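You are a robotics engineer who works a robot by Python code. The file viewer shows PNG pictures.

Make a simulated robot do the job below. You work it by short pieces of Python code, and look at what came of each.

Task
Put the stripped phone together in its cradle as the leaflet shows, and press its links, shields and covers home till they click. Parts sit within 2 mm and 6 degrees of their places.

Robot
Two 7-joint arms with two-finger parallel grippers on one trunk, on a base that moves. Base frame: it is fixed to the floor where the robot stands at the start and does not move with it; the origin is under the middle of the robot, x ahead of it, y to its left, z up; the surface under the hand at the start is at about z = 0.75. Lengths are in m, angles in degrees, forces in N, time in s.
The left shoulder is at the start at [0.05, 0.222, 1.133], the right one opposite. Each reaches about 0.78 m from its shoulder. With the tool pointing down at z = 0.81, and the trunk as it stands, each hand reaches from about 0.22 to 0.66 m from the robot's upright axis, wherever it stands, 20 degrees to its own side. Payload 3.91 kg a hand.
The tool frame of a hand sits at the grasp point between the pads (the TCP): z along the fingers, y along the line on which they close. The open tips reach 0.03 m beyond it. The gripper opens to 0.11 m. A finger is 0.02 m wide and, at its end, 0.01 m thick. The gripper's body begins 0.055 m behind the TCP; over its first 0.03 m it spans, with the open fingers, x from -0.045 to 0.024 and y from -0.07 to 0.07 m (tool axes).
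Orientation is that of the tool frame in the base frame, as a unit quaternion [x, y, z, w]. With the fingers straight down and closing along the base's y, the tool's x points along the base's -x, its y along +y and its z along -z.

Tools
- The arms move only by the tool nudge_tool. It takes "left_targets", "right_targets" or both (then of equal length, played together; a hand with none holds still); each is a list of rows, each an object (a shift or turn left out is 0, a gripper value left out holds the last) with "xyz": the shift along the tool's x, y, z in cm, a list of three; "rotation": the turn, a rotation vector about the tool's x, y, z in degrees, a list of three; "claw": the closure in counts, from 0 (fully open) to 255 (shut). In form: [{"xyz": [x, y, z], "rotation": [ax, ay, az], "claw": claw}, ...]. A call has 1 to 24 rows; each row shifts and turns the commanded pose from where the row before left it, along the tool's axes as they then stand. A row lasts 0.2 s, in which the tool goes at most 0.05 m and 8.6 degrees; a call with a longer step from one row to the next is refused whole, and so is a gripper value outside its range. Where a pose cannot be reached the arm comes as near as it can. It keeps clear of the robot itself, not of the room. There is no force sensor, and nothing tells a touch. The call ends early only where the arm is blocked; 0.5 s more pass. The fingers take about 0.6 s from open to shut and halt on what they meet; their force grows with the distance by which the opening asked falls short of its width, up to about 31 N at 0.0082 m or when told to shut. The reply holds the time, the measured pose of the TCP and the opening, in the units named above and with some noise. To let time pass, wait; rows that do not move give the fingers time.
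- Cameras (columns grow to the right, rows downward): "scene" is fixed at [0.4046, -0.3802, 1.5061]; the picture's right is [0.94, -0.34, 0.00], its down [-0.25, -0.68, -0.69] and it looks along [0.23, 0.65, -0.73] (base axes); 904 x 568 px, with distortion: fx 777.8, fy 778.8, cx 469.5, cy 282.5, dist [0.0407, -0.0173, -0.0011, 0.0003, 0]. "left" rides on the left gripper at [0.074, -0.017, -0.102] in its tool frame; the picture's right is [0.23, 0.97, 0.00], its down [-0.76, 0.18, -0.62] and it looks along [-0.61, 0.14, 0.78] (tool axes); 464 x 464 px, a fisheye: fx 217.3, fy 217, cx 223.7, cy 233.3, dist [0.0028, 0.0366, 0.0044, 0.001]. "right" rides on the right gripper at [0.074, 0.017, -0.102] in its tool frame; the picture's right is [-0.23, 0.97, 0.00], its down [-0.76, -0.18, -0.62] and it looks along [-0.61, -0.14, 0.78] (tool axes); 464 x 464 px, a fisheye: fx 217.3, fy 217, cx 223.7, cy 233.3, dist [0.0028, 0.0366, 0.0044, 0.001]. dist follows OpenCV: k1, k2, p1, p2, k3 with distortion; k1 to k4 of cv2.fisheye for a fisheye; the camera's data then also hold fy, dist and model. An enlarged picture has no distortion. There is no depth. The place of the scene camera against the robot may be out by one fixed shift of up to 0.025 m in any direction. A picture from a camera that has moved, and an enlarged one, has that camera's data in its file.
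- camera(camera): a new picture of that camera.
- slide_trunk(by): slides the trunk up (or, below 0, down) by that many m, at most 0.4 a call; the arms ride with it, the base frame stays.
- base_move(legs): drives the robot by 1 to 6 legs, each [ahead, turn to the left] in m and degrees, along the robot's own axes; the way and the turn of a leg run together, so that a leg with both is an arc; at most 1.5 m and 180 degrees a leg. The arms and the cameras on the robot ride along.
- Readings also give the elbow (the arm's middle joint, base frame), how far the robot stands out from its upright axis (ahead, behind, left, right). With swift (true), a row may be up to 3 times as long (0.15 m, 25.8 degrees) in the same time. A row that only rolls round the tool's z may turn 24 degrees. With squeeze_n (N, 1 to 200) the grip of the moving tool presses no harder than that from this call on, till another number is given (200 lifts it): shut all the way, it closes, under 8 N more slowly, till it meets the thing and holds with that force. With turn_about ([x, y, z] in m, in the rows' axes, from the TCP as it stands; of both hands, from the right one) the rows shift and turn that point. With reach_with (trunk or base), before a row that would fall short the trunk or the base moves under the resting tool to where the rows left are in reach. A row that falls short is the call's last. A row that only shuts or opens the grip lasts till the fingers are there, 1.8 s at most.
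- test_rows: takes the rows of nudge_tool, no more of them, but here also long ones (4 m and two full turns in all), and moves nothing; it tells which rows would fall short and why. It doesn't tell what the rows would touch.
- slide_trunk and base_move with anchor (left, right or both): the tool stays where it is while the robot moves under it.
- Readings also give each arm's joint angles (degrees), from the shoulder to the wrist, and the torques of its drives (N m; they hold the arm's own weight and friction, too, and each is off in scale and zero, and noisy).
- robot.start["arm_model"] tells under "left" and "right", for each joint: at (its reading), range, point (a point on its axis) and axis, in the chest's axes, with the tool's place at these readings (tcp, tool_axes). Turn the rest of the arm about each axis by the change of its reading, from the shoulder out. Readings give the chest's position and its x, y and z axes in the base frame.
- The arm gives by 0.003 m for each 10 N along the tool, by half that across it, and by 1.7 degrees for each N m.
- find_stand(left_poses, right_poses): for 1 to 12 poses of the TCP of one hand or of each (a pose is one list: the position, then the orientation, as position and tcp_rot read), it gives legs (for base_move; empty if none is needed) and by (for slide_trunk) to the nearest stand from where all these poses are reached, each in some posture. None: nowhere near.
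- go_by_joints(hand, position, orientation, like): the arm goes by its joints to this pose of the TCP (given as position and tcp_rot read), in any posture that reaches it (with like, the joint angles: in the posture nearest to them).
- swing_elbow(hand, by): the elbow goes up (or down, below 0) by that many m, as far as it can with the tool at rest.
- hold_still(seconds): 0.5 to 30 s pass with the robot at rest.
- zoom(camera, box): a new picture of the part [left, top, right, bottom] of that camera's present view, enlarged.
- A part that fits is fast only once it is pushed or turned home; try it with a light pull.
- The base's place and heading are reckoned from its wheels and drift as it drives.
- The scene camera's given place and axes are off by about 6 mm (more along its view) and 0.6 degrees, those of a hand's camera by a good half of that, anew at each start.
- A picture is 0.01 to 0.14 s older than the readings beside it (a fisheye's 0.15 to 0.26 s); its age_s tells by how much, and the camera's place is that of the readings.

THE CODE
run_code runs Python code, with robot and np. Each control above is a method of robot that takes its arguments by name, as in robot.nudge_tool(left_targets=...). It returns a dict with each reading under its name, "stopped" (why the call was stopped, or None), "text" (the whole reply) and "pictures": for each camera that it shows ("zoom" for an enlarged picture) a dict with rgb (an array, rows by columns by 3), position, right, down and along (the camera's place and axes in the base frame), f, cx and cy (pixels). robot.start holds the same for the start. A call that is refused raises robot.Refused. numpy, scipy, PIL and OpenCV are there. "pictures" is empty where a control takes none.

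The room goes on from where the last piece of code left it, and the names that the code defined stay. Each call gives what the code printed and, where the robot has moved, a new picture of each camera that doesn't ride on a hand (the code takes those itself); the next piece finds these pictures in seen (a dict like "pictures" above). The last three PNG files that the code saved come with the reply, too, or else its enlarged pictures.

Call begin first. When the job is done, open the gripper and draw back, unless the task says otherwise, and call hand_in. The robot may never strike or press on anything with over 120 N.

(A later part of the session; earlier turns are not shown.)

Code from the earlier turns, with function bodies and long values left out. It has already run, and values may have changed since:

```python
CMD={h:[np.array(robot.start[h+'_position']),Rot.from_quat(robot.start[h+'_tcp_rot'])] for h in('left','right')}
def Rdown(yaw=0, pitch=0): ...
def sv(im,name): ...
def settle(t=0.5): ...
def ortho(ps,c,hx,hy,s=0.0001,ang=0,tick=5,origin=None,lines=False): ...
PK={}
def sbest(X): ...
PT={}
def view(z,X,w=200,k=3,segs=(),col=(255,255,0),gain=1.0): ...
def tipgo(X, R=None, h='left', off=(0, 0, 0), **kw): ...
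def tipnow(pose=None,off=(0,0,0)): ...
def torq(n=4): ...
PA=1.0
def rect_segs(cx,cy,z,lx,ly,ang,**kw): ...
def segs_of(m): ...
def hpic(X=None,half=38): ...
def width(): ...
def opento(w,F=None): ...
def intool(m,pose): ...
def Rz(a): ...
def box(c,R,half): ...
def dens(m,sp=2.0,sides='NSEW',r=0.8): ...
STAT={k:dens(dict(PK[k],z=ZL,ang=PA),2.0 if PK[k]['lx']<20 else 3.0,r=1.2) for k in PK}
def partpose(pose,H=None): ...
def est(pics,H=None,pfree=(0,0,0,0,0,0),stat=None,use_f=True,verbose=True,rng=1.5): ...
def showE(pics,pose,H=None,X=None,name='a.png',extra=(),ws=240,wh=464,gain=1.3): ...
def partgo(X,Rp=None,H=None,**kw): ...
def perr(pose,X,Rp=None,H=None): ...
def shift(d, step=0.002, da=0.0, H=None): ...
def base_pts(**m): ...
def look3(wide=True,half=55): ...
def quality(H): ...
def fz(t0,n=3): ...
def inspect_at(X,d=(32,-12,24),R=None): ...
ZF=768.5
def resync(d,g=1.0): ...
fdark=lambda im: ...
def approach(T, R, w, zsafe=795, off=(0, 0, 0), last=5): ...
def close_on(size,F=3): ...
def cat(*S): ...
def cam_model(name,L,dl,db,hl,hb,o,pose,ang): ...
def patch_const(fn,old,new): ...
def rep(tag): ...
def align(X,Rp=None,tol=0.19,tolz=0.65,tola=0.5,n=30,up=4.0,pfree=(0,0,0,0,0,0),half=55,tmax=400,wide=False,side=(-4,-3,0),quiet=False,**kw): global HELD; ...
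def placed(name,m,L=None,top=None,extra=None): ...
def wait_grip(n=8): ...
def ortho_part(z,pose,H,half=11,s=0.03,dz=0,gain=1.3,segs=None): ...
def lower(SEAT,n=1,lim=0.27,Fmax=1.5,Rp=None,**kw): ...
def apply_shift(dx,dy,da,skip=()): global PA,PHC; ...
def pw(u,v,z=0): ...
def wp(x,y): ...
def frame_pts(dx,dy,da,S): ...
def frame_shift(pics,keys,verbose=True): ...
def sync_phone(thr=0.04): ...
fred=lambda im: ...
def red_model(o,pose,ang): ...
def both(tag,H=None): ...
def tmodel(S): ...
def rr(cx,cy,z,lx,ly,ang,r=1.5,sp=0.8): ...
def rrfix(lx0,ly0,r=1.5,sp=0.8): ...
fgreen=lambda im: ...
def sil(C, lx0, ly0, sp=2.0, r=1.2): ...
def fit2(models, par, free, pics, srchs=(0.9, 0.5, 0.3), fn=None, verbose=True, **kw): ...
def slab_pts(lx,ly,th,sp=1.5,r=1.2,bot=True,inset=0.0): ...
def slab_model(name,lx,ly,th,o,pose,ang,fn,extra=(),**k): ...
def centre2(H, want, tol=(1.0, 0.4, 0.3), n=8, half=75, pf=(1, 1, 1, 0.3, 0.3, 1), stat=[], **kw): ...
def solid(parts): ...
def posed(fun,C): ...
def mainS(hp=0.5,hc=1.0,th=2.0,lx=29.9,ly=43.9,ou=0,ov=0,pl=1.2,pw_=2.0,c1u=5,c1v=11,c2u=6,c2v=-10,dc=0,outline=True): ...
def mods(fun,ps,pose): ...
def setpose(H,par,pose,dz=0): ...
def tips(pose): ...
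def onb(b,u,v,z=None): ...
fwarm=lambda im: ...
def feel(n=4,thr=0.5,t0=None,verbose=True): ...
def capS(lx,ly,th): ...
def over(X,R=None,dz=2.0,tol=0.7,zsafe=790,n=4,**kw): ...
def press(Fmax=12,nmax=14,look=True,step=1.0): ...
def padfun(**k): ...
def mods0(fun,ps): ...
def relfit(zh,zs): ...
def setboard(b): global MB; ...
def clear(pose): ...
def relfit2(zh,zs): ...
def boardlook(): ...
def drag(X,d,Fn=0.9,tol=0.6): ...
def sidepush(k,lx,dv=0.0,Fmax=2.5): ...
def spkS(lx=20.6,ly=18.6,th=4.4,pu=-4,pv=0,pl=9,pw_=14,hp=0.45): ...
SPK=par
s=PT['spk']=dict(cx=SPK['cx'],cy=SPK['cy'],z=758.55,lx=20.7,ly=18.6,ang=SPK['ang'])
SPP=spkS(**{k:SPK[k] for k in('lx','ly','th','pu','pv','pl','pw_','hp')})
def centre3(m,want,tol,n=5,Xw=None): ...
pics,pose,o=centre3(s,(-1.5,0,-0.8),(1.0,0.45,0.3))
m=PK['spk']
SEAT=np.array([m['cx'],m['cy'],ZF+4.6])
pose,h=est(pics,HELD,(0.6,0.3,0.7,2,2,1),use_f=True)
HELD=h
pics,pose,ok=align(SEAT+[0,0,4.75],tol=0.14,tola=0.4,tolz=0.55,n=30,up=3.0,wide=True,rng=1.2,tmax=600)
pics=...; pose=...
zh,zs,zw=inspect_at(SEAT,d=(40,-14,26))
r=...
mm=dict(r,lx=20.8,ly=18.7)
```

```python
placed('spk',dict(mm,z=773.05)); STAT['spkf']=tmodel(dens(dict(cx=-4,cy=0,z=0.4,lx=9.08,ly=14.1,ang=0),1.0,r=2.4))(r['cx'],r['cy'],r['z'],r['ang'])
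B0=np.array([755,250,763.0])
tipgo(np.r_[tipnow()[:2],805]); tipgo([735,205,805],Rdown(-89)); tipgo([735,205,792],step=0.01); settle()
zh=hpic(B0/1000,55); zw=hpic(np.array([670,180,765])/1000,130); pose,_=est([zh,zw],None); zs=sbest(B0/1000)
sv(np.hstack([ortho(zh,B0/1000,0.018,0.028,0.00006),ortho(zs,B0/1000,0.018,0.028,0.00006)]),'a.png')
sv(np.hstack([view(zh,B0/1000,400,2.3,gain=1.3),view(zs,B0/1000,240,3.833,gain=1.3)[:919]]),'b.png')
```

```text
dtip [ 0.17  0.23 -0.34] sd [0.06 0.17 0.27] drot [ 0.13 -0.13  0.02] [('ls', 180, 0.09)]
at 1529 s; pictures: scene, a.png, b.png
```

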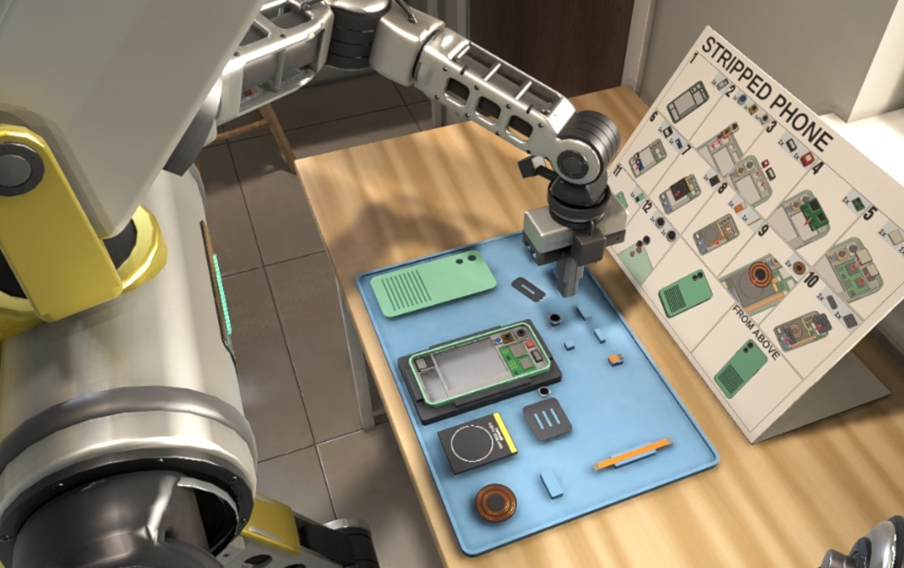

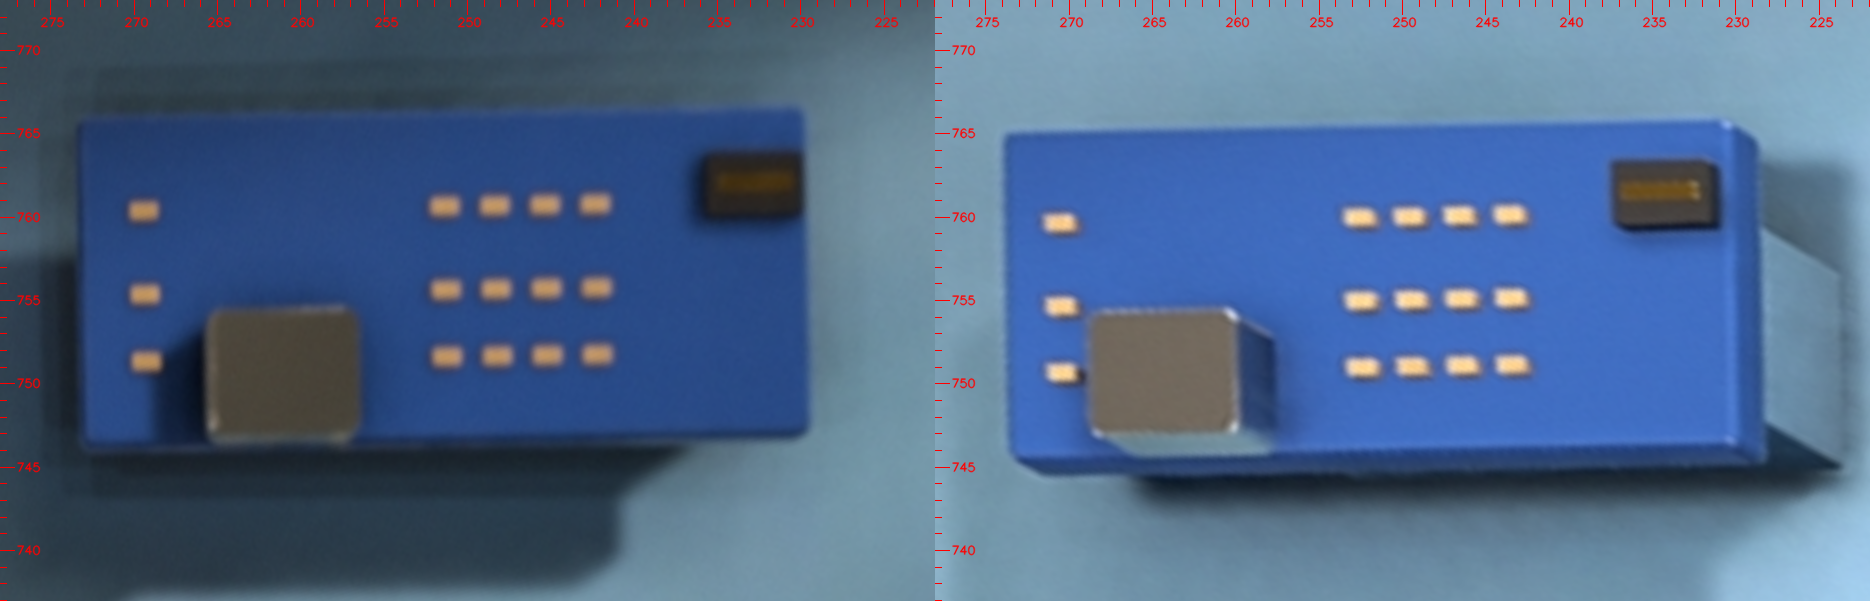

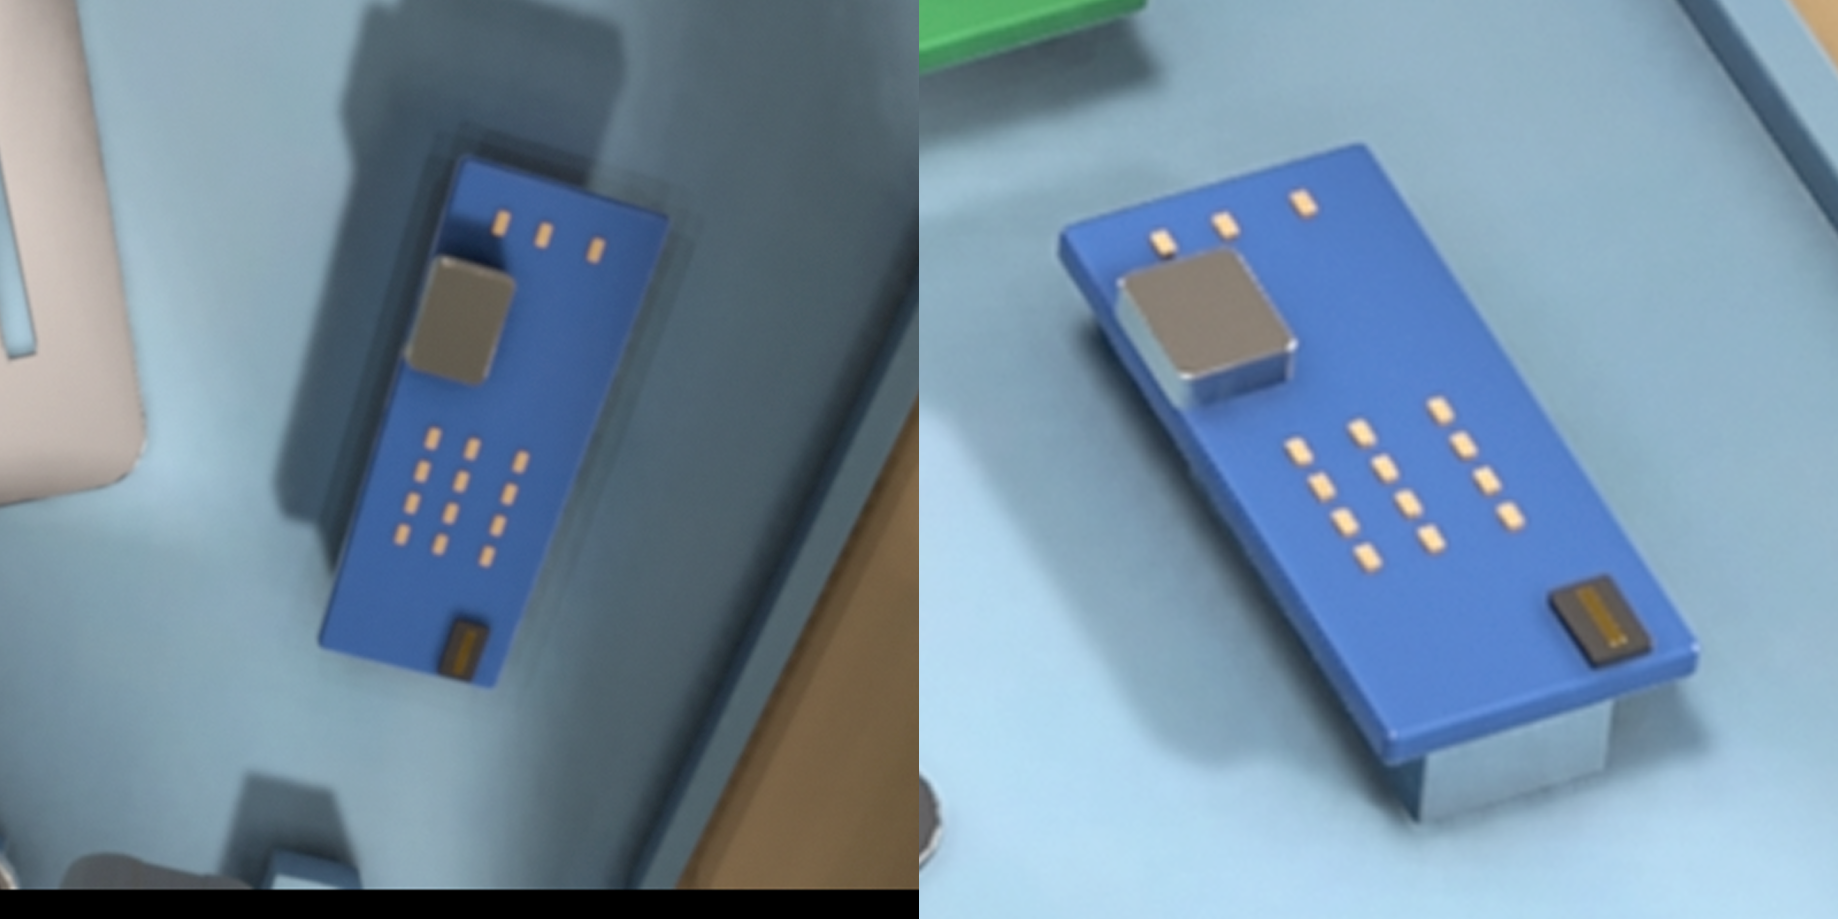

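```python
fbl=lambda im:im[...,2]-im[...,0]
def subS(hp=0.3,th=2.2,lx=19.7,ly=43.6,ou=0,ov=0,pl=1.2,pw_=2.0,zp=0.15,outline=True):
    S=[(u,v,zp,zp+hp,pl,pw_,1,(1,2),0.55) for u in(-4.5,-0.5,4.5) for v in(18,0,-3,-6,-9)]
    if outline: S+=[(ou,ov,-th,0,lx,ly,-1,(12,22),1.2)]
    return solid(S)
par=dict(cx=755.6,cy=251.8,z=763.0,ang=1,sx=0,sy=0,hp=0.3,th=2.2,lx=19.7,ly=43.6,ou=0,ov=0,pl=1.2,pw_=2.0,zp=0.15)
par=fit2(mods0(subS,[zs]),par,['cx','cy','ang'],[zs],fn=fbl,tl=0.2,srchs=(0.9,0.5,0.3))
g=PT['sub']=dict(cx=par['cx'],cy=par['cy'],z=763.0,lx=19.8,ly=43.8,ang=par['ang']); G0=np.array([g['cx'],g['cy'],g['z']])
R=Rdown(-90+g['ang'])
approach(G0+[0,0,1.0],R,24.5,zsafe=790,off=(1.5,0,0))
P,N,T,Fv=subS()
H=dict(name='sub',t=intool(g,CMD['left']),R=CMD['left'][1].inv()*Rz(g['ang']),pts=(P,N,T),face=Fv,fn=fbl,segs=rect_segs(0,0,0,20,44,0)+rect_segs(-6.25,10,2.7,7.5,9,0),
   boxes=[([0,0,-1.1],[10,22,1.1])],h=2.2,self=lambda c,R:[box(c+R.apply([-6.25,10,1.35]),R,[4.1,4.9,1.5]),box(c+R.apply([5.3,-18.3,0.7]),R,[2.3,3.3,0.8])])
pics=look3(False,70); pose,h=est(pics,H,(1,1,1,0.3,0.3,1),stat=[],use_f=True); print(partpose(pose,h)[0],quality(h))
showE(pics[:2],pose,h,ws=360)
```

```text
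{'cx': 755.43, 'cy': 252.02, 'ang': 1.11} n [155] med 0.162
  dtip [-0.22 -0.32 -0.47] sd [0.24 0.41 0.49] drot [ 0.01 -0.    0.02] [('lp', 111, 0.05), ('sf', 26, 0.08), ('sp', 99, 0.08)]
  part in tool [2.1  0.49 0.7 ] dR [-0.01  0.23  0.18] sd [0.04 0.02 0.07 0.24 0.17 0.12]
[755.66 252.29 762.85] {'lp': 111, 'sf': 26, 'sp': 99}
at 1534 s; pictures: scene, a.png
```

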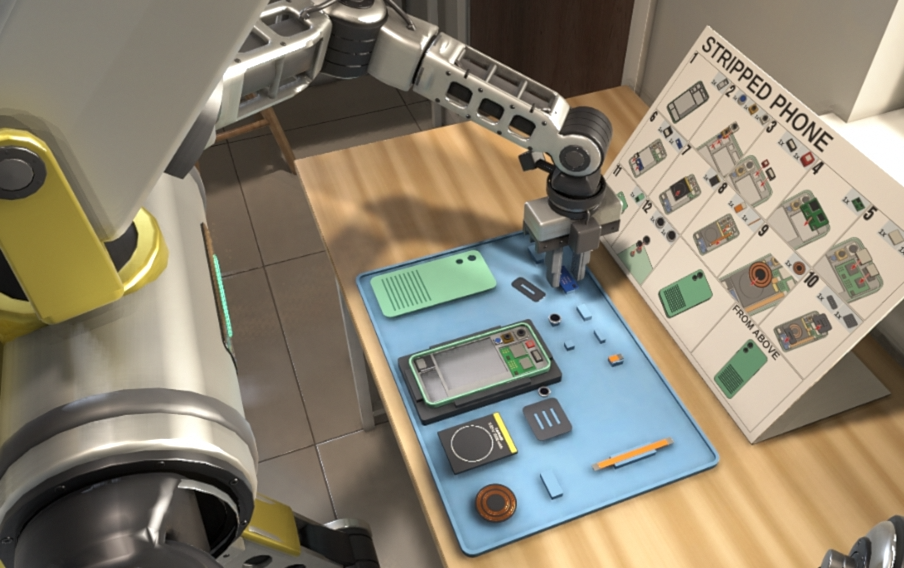

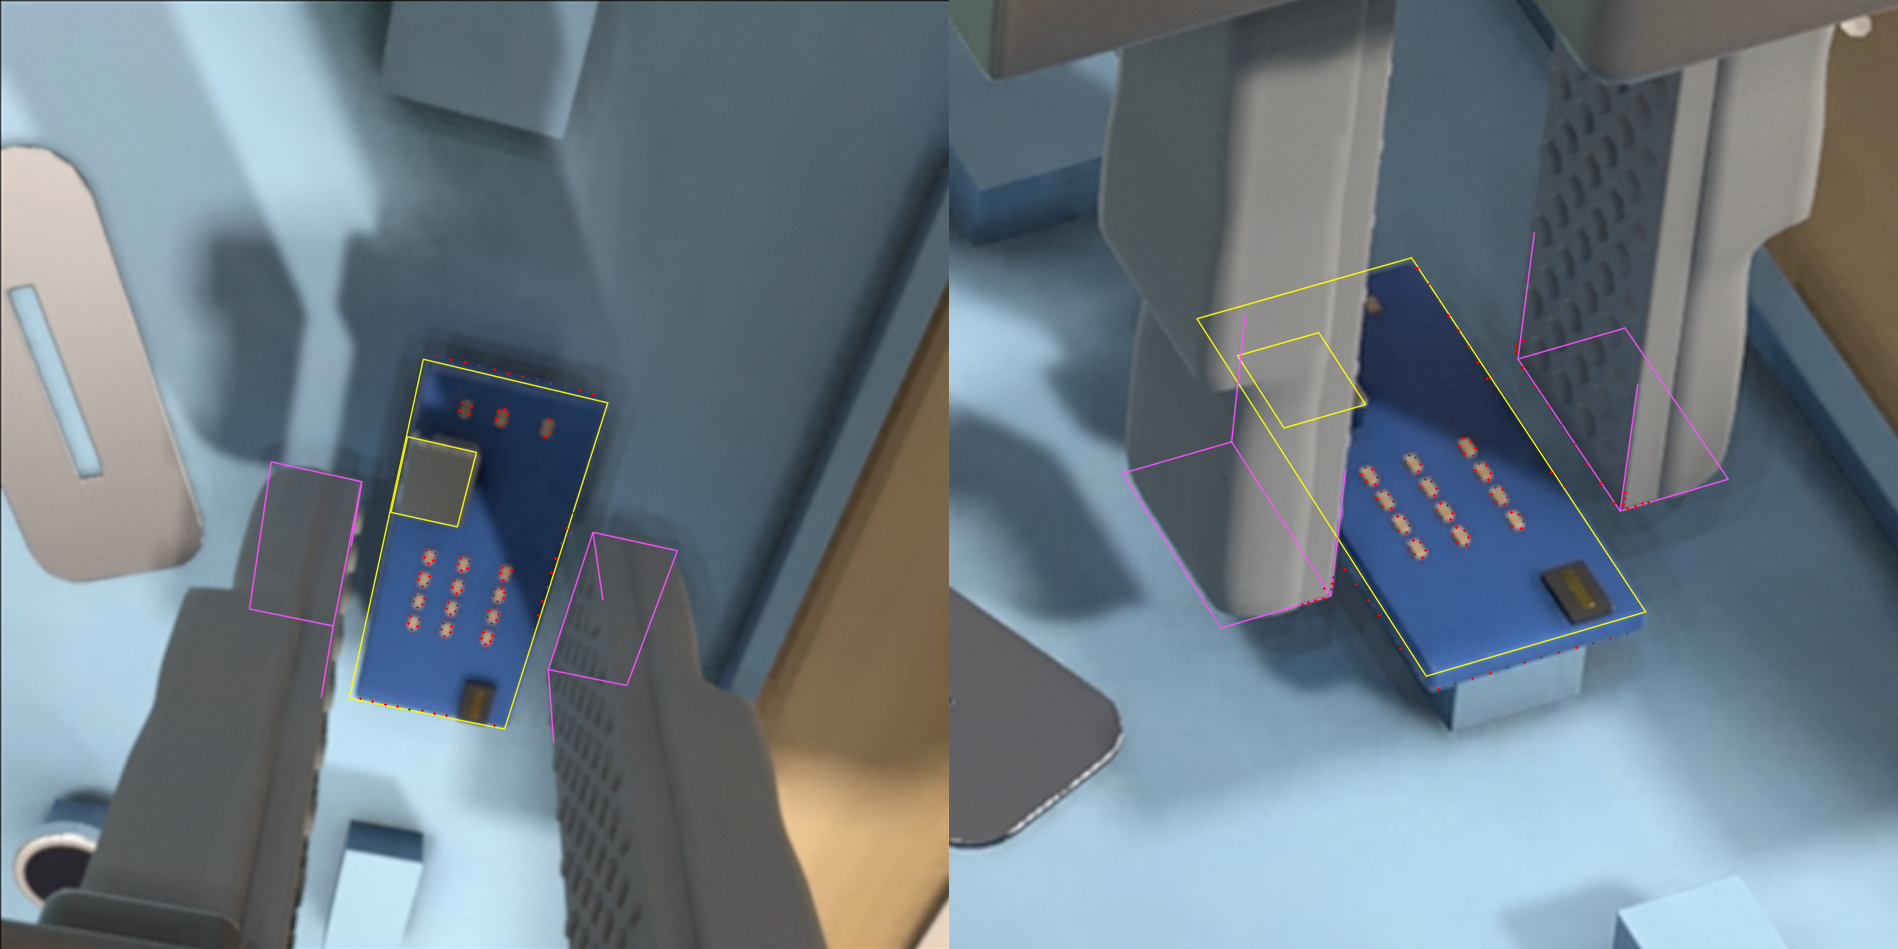

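```python
c,Rp=partpose(pose,h); ps=pics[:2]
par=dict(cx=c[0],cy=c[1],z=c[2],ang=1.2,sx=0,sy=0,hp=0.0,th=2.2,lx=19.7,ly=43.6,ou=0.5,ov=0,pl=1.2,pw_=2.05,zp=0.45)
par=fit2(mods(subS,ps,pose),par,['cx','cy','z','ang'],ps,srchs=(0.5,0.4,0.3),fn=fbl,tl=0.2)
par=fit2(mods(subS,ps,pose),par,['cx','cy','z','ang','ou','ov','lx','ly','th','pl','pw_'],ps,srchs=(0.5,0.4,0.3),fn=fbl,tl=0.2,thr=4)
ims=[]
for z,mo in zip(ps,mods(subS,ps,pose)):
    P,N,T=mo(**par); S=[(p-t*0.0003,p+t*0.0003) for p,t in zip(P,T)]
    ims.append(view(z,c/1000,260 if z['cam']!='scene' else 260,950/260,S,gain=1.4)[:940,:940])
sv(np.hstack(ims),'a.png')
# the same from the earlier, unhidden views
for z in (zh,zs):
    q=fit2(mods0(subS,[z]),dict(par,cx=755.5+(0.6 if z is zh else 0)-0.4,cy=251.9-(0.4 if z is zh else 0),z=763.0),['cx','cy','ang'],[z],srchs=(0.8,0.5,0.3),fn=fbl,tl=0.2,verbose=False)
    q=fit2(mods0(subS,[z]),q,['cx','cy','ang','ou','ov','lx','ly'],[z],srchs=(0.5,0.4,0.3),fn=fbl,tl=0.2)
```

```text
{'cx': 755.63, 'cy': 252.23, 'z': 762.69, 'ang': 0.95} n [138, 105] med 0.049
{'cx': 755.63, 'cy': 252.17, 'z': 762.72, 'ang': 0.99, 'ou': 0.48, 'ov': 0.11, 'lx': 19.6, 'ly': 43.48, 'th': 2.25, 'pl': 1.12, 'pw_': 1.91} n [139, 108] med 0.039
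{'cx': 756.01, 'cy': 251.37, 'ang': 0.89, 'ou': 0.71, 'ov': -0.03, 'lx': 19.33, 'ly': 43.6} n [150] med 0.023
{'cx': 755.21, 'cy': 252.01, 'ang': 1.04, 'ou': 0.44, 'ov': 0.0, 'lx': 19.69, 'ly': 43.32} n [156] med 0.012
at 1534 s; pictures: a.png
```

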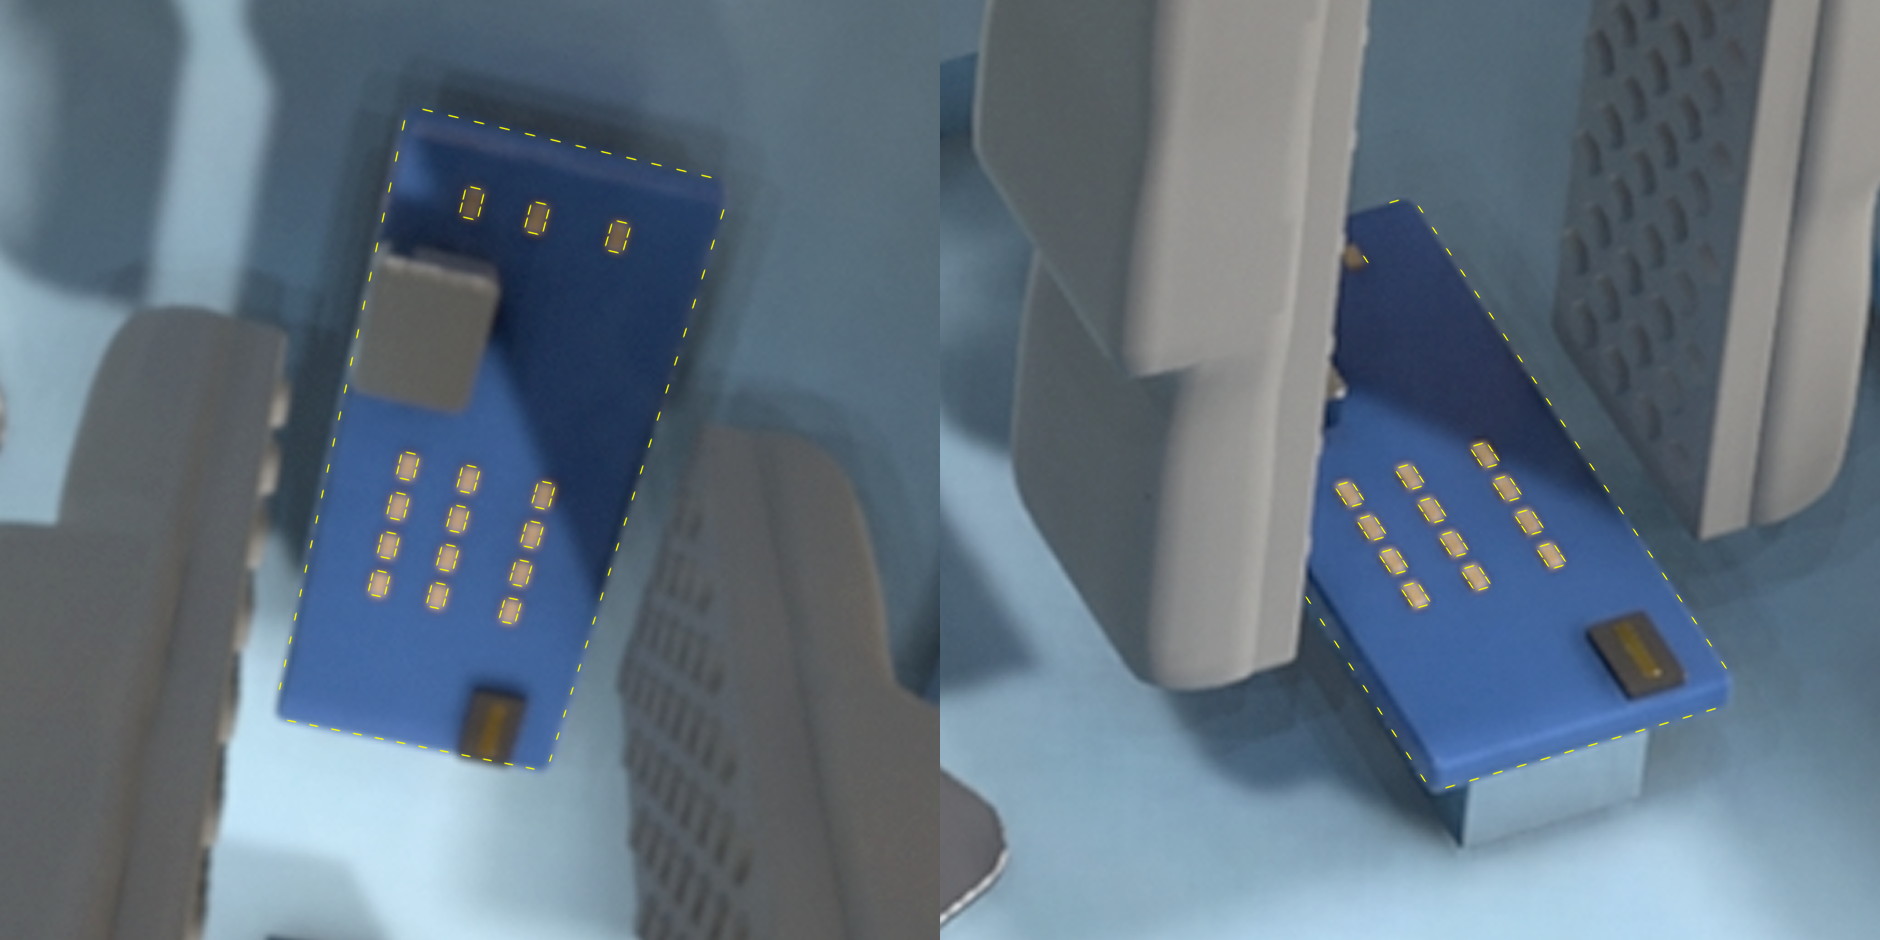

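```python
def subS2(th=2.25,lx=19.6,ly=43.5,outline=True):
    S=[(u,v,0.45,0.45,1.15,1.95,1,(1,2),0.55) for u in(-5,-1,4) for v in(18,0,-3,-6,-9)]
    if outline: S+=[(0,0,-th,0,lx,ly,-1,(12,22),1.2)]
    return solid(S)
P,N,T,Fv=subS2(); par['cx']+=0.5
H=setpose(dict(H,pts=(P,N,T),face=Fv),par,pose); print(H['t'])
pics,pose,H=centre2(H,(2.0,0,-0.7),tol=(1.5,0.4,0.25),half=70,pf=(0.7,0.7,0.7,0.2,0.2,0.5))
print(opento(20-3.2,2),opento(20-7,3)); assert width()>18
H=dict(H,t=np.array([H['t'][0],0,H['t'][2]]))
shift([0,0,4],0.001); settle(); print(width())
pics=look3(False,70); pose,h=est(pics,H,(0.5,0.3,0.8,2,2,1),stat=[],use_f=True); print(partpose(pose,h)[0],np.degrees(partpose(pose,h)[1].as_rotvec()),quality(h))
showE(pics[:2],pose,h,ws=360)
```

```text
[1.97 0.96 0.83]
  dtip [-0.29 -0.26 -0.54] sd [0.24 0.41 0.48] drot [-0.05 -0.    0.08] [('lp', 140, 0.03), ('sf', 23, 0.02), ('sp', 105, 0.03)]
  part in tool [2.01 0.98 0.82] dR [ 0.   -0.09 -0.07] sd [0.03 0.02 0.05 0.16 0.13 0.08]
0 in tool [2.01 0.98 0.82] part [756.08 252.27 762.66] rel [-0.15 -0.    1.12] {'lp': 140, 'sf': 23, 'sp': 105}
1 in tool [ 1.12  0.67 -1.21] part [755.84 251.92 763.06] rel [-0.18  0.01  1.08] {'lp': 139, 'sf': 24, 'sp': 111}
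2 in tool [ 2.84  0.15 -1.47] part [755.88 251.96 762.99] rel [-0.22  0.03  1.09] {'lp': 139, 'sf': 23, 'sp': 107}
3 in tool [ 2.38 -0.15 -1.39] part [755.78 251.79 763.23] rel [-0.24  0.01  1.06] {'lp': 142, 'sf': 25, 'sp': 109}
4 in tool [ 2.21  0.8  -0.62] part [755.97 252.12 762.84] rel [-0.27  0.02  1.08] {'lp': 140, 'sf': 22, 'sp': 108}
5 in tool [ 2.47  0.35 -1.49] part [755.93 252.07 762.85] rel [-0.29  0.04  1.08] {'lp': 140, 'sf': 22, 'sp': 110}
6 in tool [ 2.36  0.28 -0.52] part [756.11 252.35 762.56] rel [-0.27  0.02  1.08] {'lp': 140, 'sf': 23, 'sp': 108}
19.900000000000002 19.900000000000002
19.900000000000002
  dtip [-0.57 -0.25 -0.5 ] sd [0.24 0.41 0.49] drot [-0.02 -0.02  0.08] [('lp', 128, 0.03), ('sf', 15, 0.04), ('sp', 96, 0.02)]
  part in tool [ 2.43 -0.06 -1.77] dR [-1.45  0.08 -0.38] sd [0.03 0.02 0.06 0.31 0.2  0.09]
[755.65 252.59 767.99] [-0.16 -1.44  1.45] {'lp': 128, 'sf': 15, 'sp': 96}
at 1551 s; pictures: scene, a.png
```

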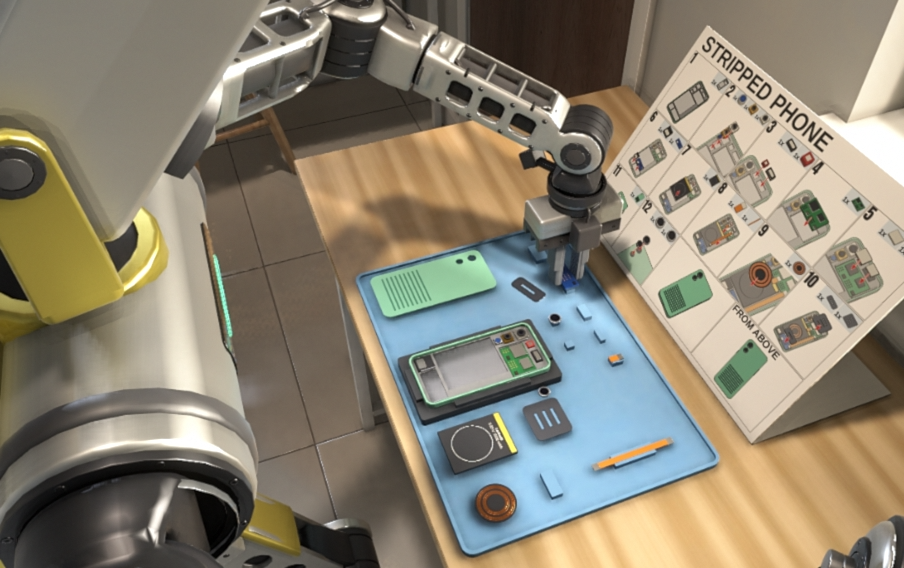

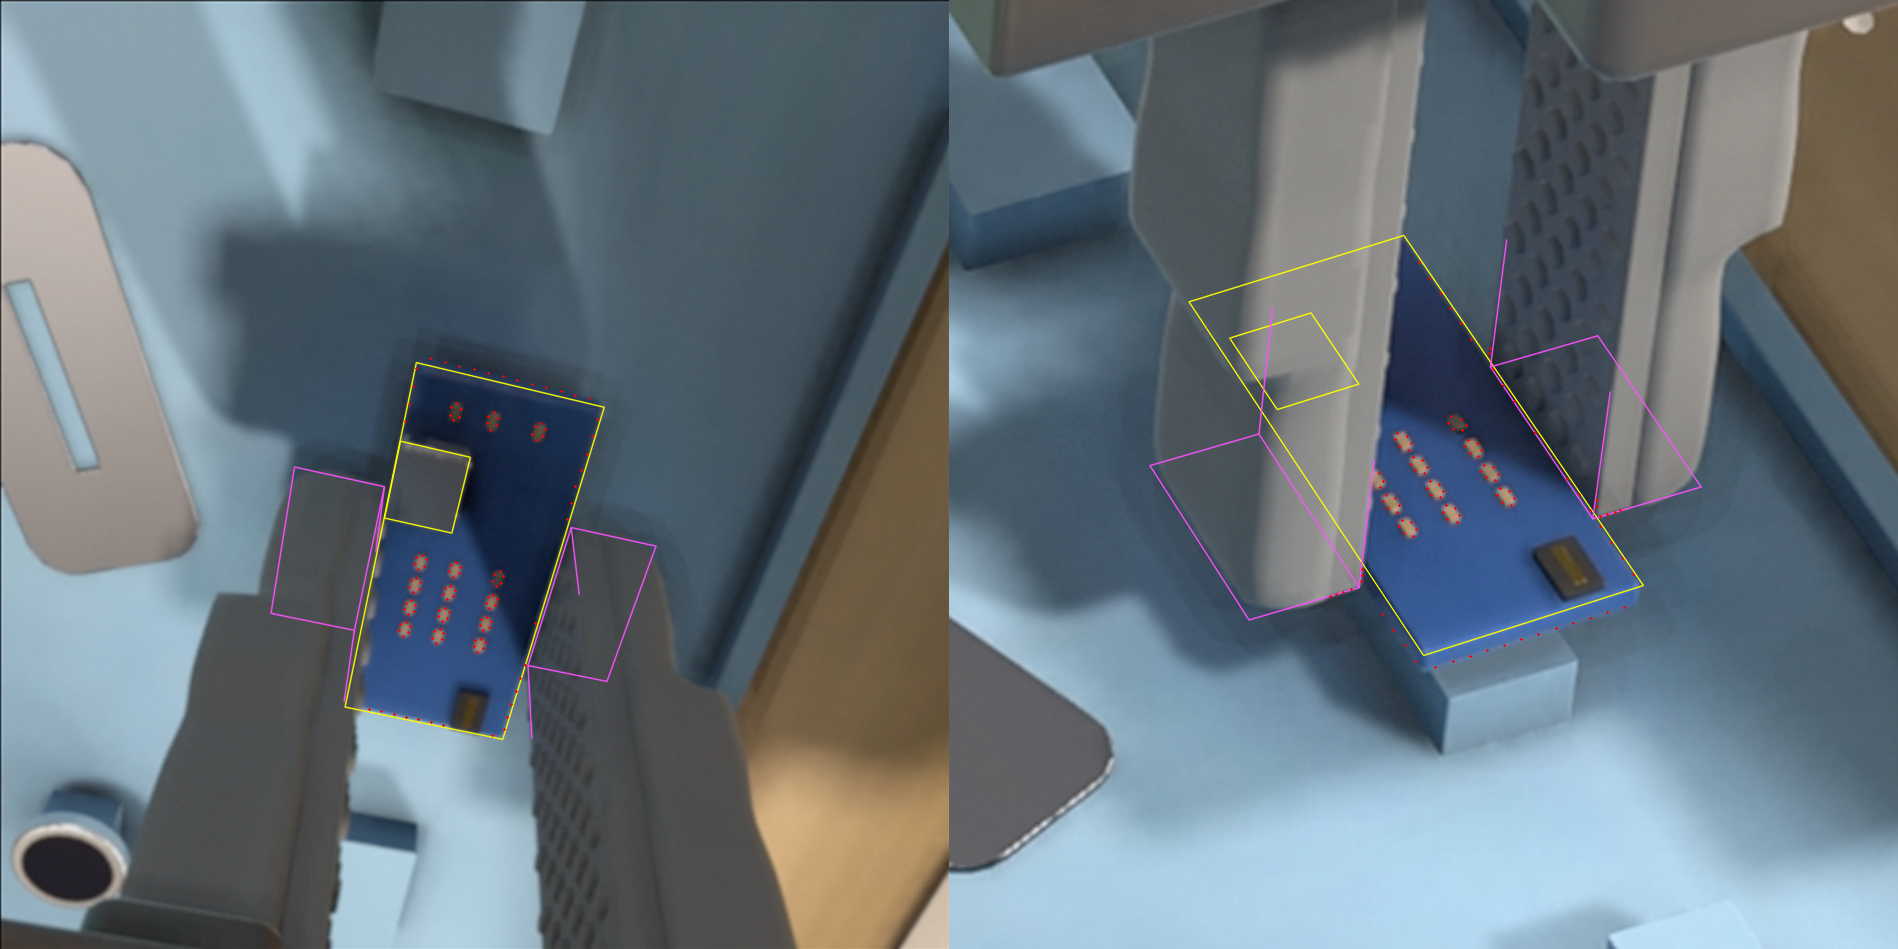

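```python
for i in range(4): shift([0,0,-1.0])
t0,_=torq(3); shift([0,0,-1.0]); print(fz(t0).round(1))
print(opento(24,3)); shift([0,0,6.0],0.002); settle()
H=dict(h,t=np.array([2.4,0,6-0.5+1.0-1.0-1.0]),R=CMD['left'][1].inv()*Rz(1.2))
pics=look3(False,70); pose,H=est(pics,H,(1,1,1,0.3,0.3,1),stat=[],use_f=True); c,Rp=partpose(pose,H); print(c,np.degrees(Rp.as_rotvec()),quality(H))
showE(pics[:2],pose,H,ws=360)
```

```text
[-0.  -0.1  0.2]
24.0
  dtip [-0.53 -0.12 -0.58] sd [0.24 0.41 0.48] drot [-0.05  0.    0.09] [('lp', 142, 0.03), ('sf', 26, 0.04), ('sp', 108, 0.03)]
  part in tool [ 2.32 -0.02  4.11] dR [-0.04 -0.09 -0.07] sd [0.03 0.02 0.06 0.21 0.17 0.08]
[755.73 252.61 763.02] [-0.14 -0.04  1.35] {'lp': 142, 'sf': 26, 'sp': 108}
at 1560 s; pictures: scene, a.png
```

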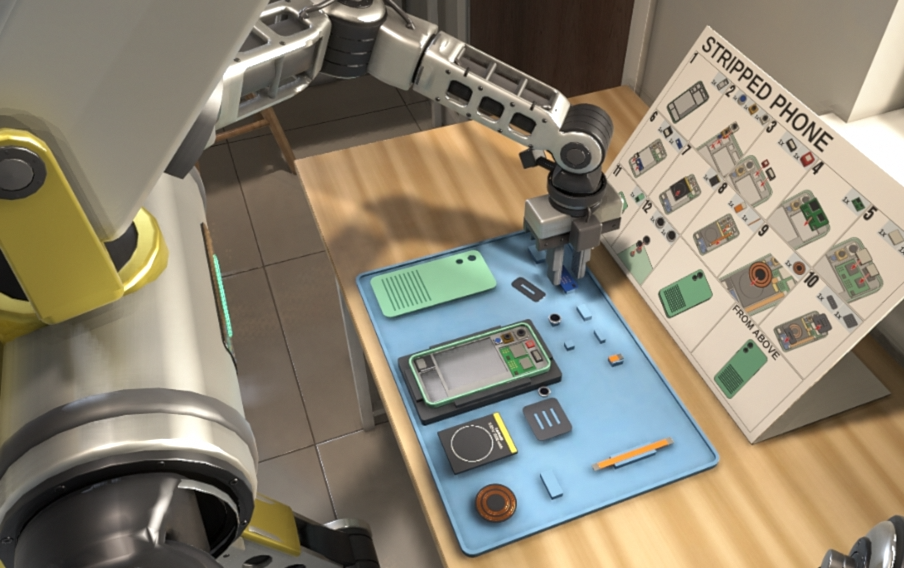

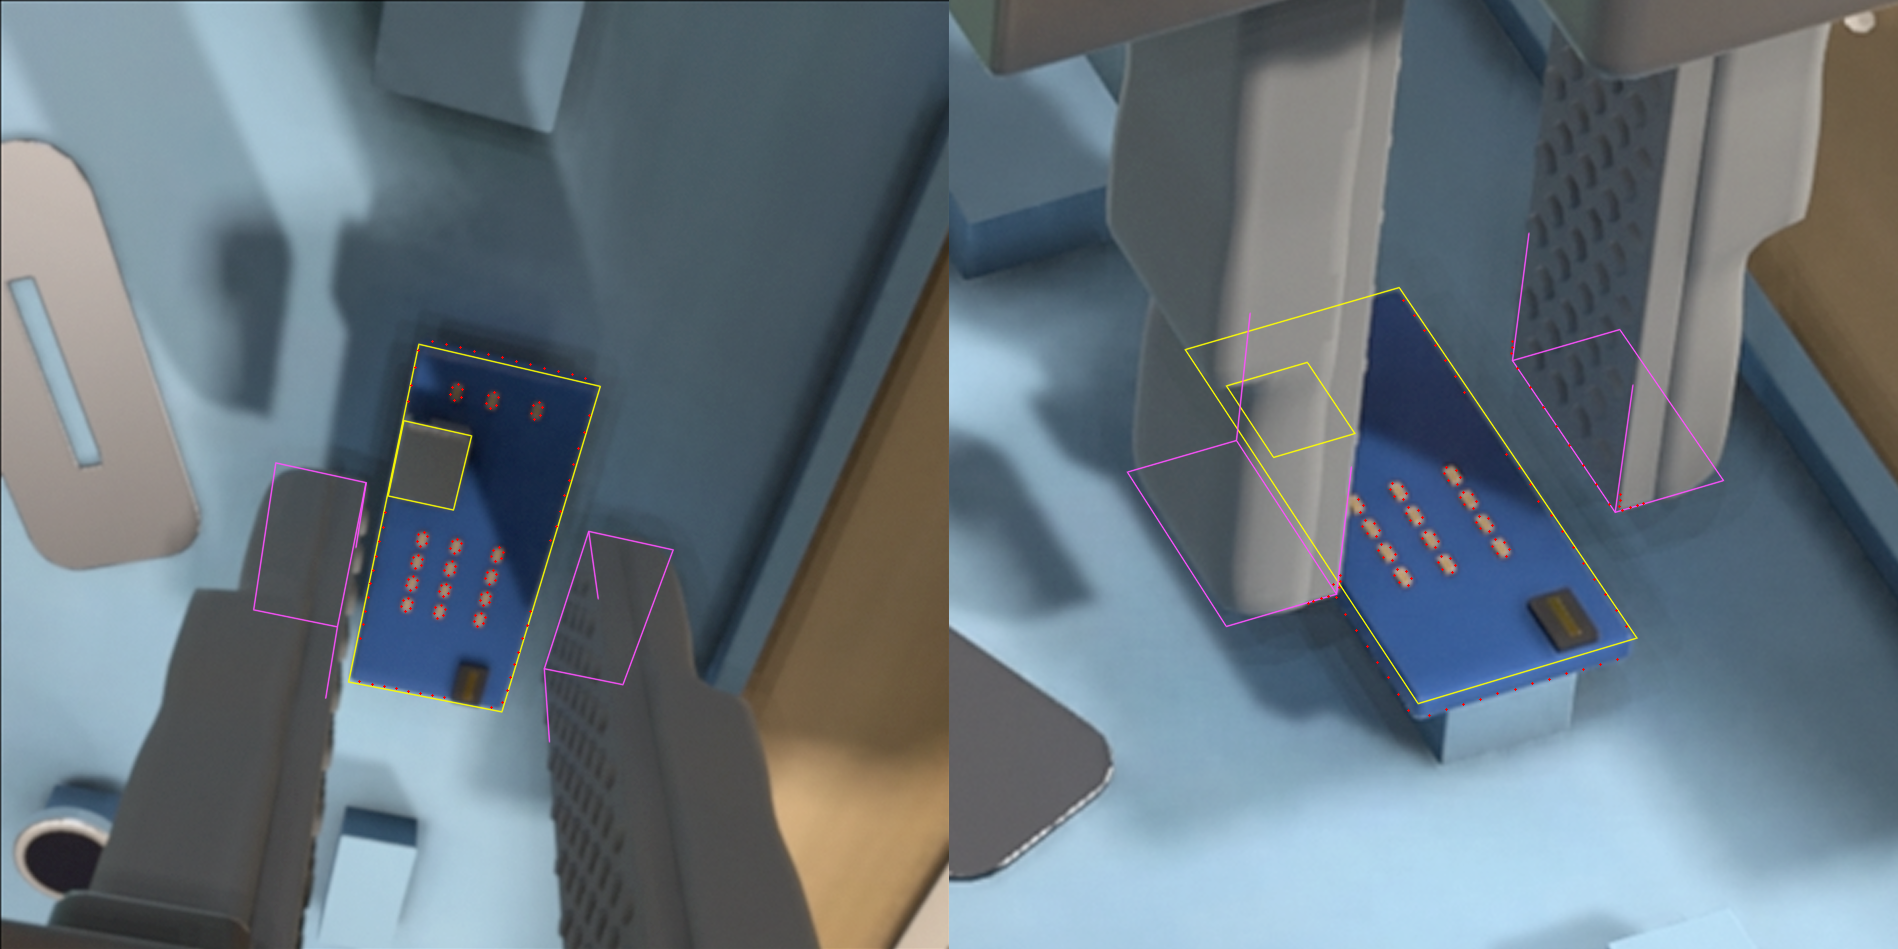

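```python
want=np.array([-7.0,6.1,1.55]); R=Rdown(-90+1.3)
shift([0,0,3.0],0.003); opento(11.5,10)
tipgo(c+[0,0,2.5],R,off=want,step=0.004); settle()
H=dict(H,t=R.inv().apply(c-tipnow()),R=R.inv()*Rp)
pics,pose,H=centre2(H,want+[0,0,2.0],tol=(1.2,0.5,0.35),half=70,pf=(0.7,0.7,0.7,0.1,0.1,0.3),n=6)
showE(pics[:2],pose,H,ws=360)
```

```text
dtip [-0.75 -0.3  -0.62] sd [0.24 0.41 0.48] drot [-0.03 -0.02 -0.01] [('lp', 93, 0.03), ('sf', 25, 0.16), ('sp', 103, 0.03)]
  part in tool [-6.83  6.79  3.39] dR [-0.   -0.   -0.03] sd [0.04 0.02 0.06 0.1  0.09 0.1 ]
0 in tool [-6.83  6.79  3.39] part [755.63 252.5  763.11] rel [-0.16 -0.07  1.36] {'lp': 93, 'sf': 25, 'sp': 103}
1 in tool [-6.67  6.69  3.68] part [755.85 252.83 762.71] rel [-0.14 -0.06  1.28] {'lp': 93, 'sf': 20, 'sp': 102}
2 in tool [-6.67  6.15  3.3 ] part [755.86 252.85 762.69] rel [-0.13 -0.07  1.34] {'lp': 90, 'sf': 23, 'sp': 101}
at 1568 s; pictures: scene, a.png
```

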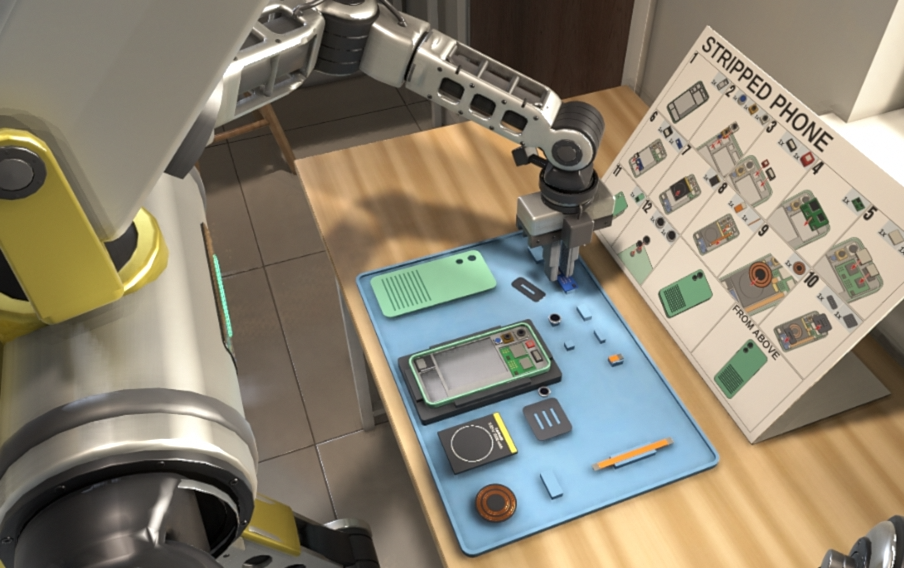

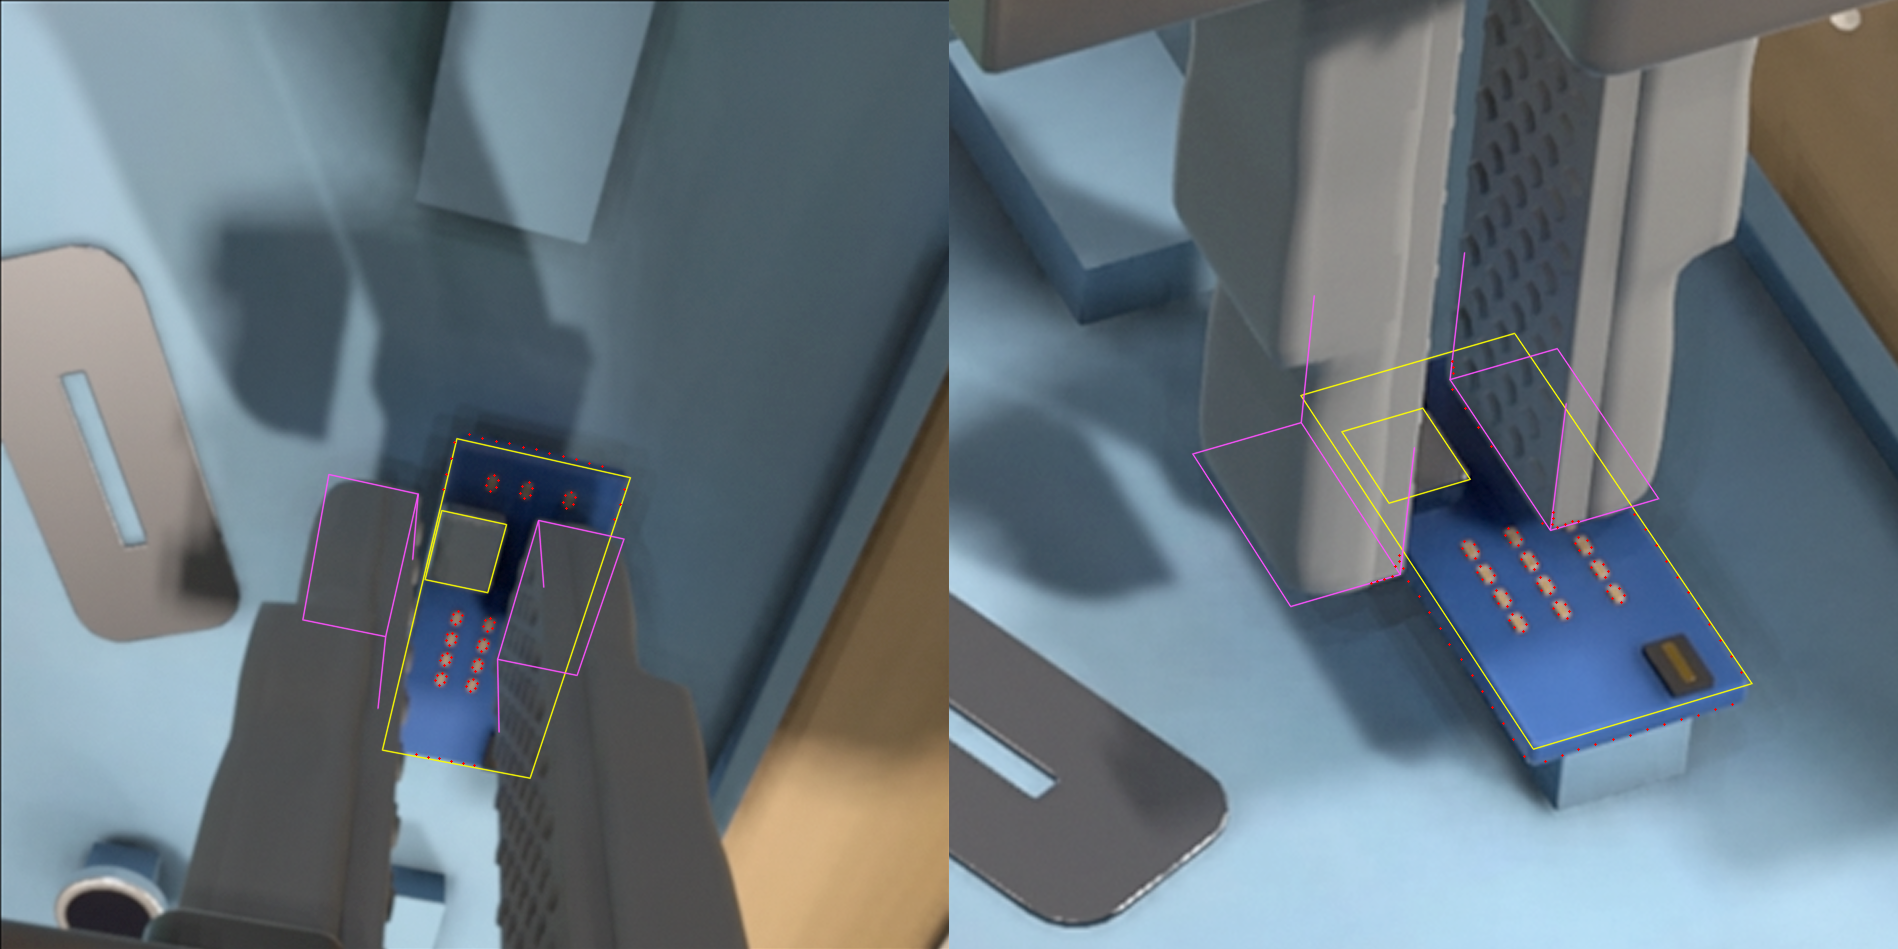

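```python
shift([0,0,-1.0]); shift([0,0,-1.0]); settle()
w1=opento(7.5-3.2,2); print(w1)
if w1>6.3:
    print(opento(0.5,5)); shift([0,0,3],0.001); robot.hold_still(seconds=1.5); settle(); print(width())
H=dict(H,t=H['t']-[0,0,2.0])
pics=look3(False,70); pose,h=est(pics,H,(0.5,0.4,0.8,2,2,1),stat=[],use_f=True); print(partpose(pose,h)[0],np.degrees(partpose(pose,h)[1].as_rotvec()),quality(h))
showE(pics[:2],pose,h,ws=360)
```

```text
7.2
7.2
7.2
  dtip [-0.65 -0.51 -0.77] sd [0.24 0.42 0.49] drot [ 0.01  0.   -0.03] [('lp', 63, 0.04), ('sf', 19, 0.06), ('sp', 92, 0.03)]
  part in tool [-6.73  6.14  1.23] dR [-0.1   0.05  0.06] sd [0.05 0.03 0.07 0.33 0.22 0.12]
[755.58 252.69 765.51] [-0.06 -0.16  1.28] {'lp': 63, 'sf': 19, 'sp': 92}
at 1578 s; pictures: scene, a.png
```

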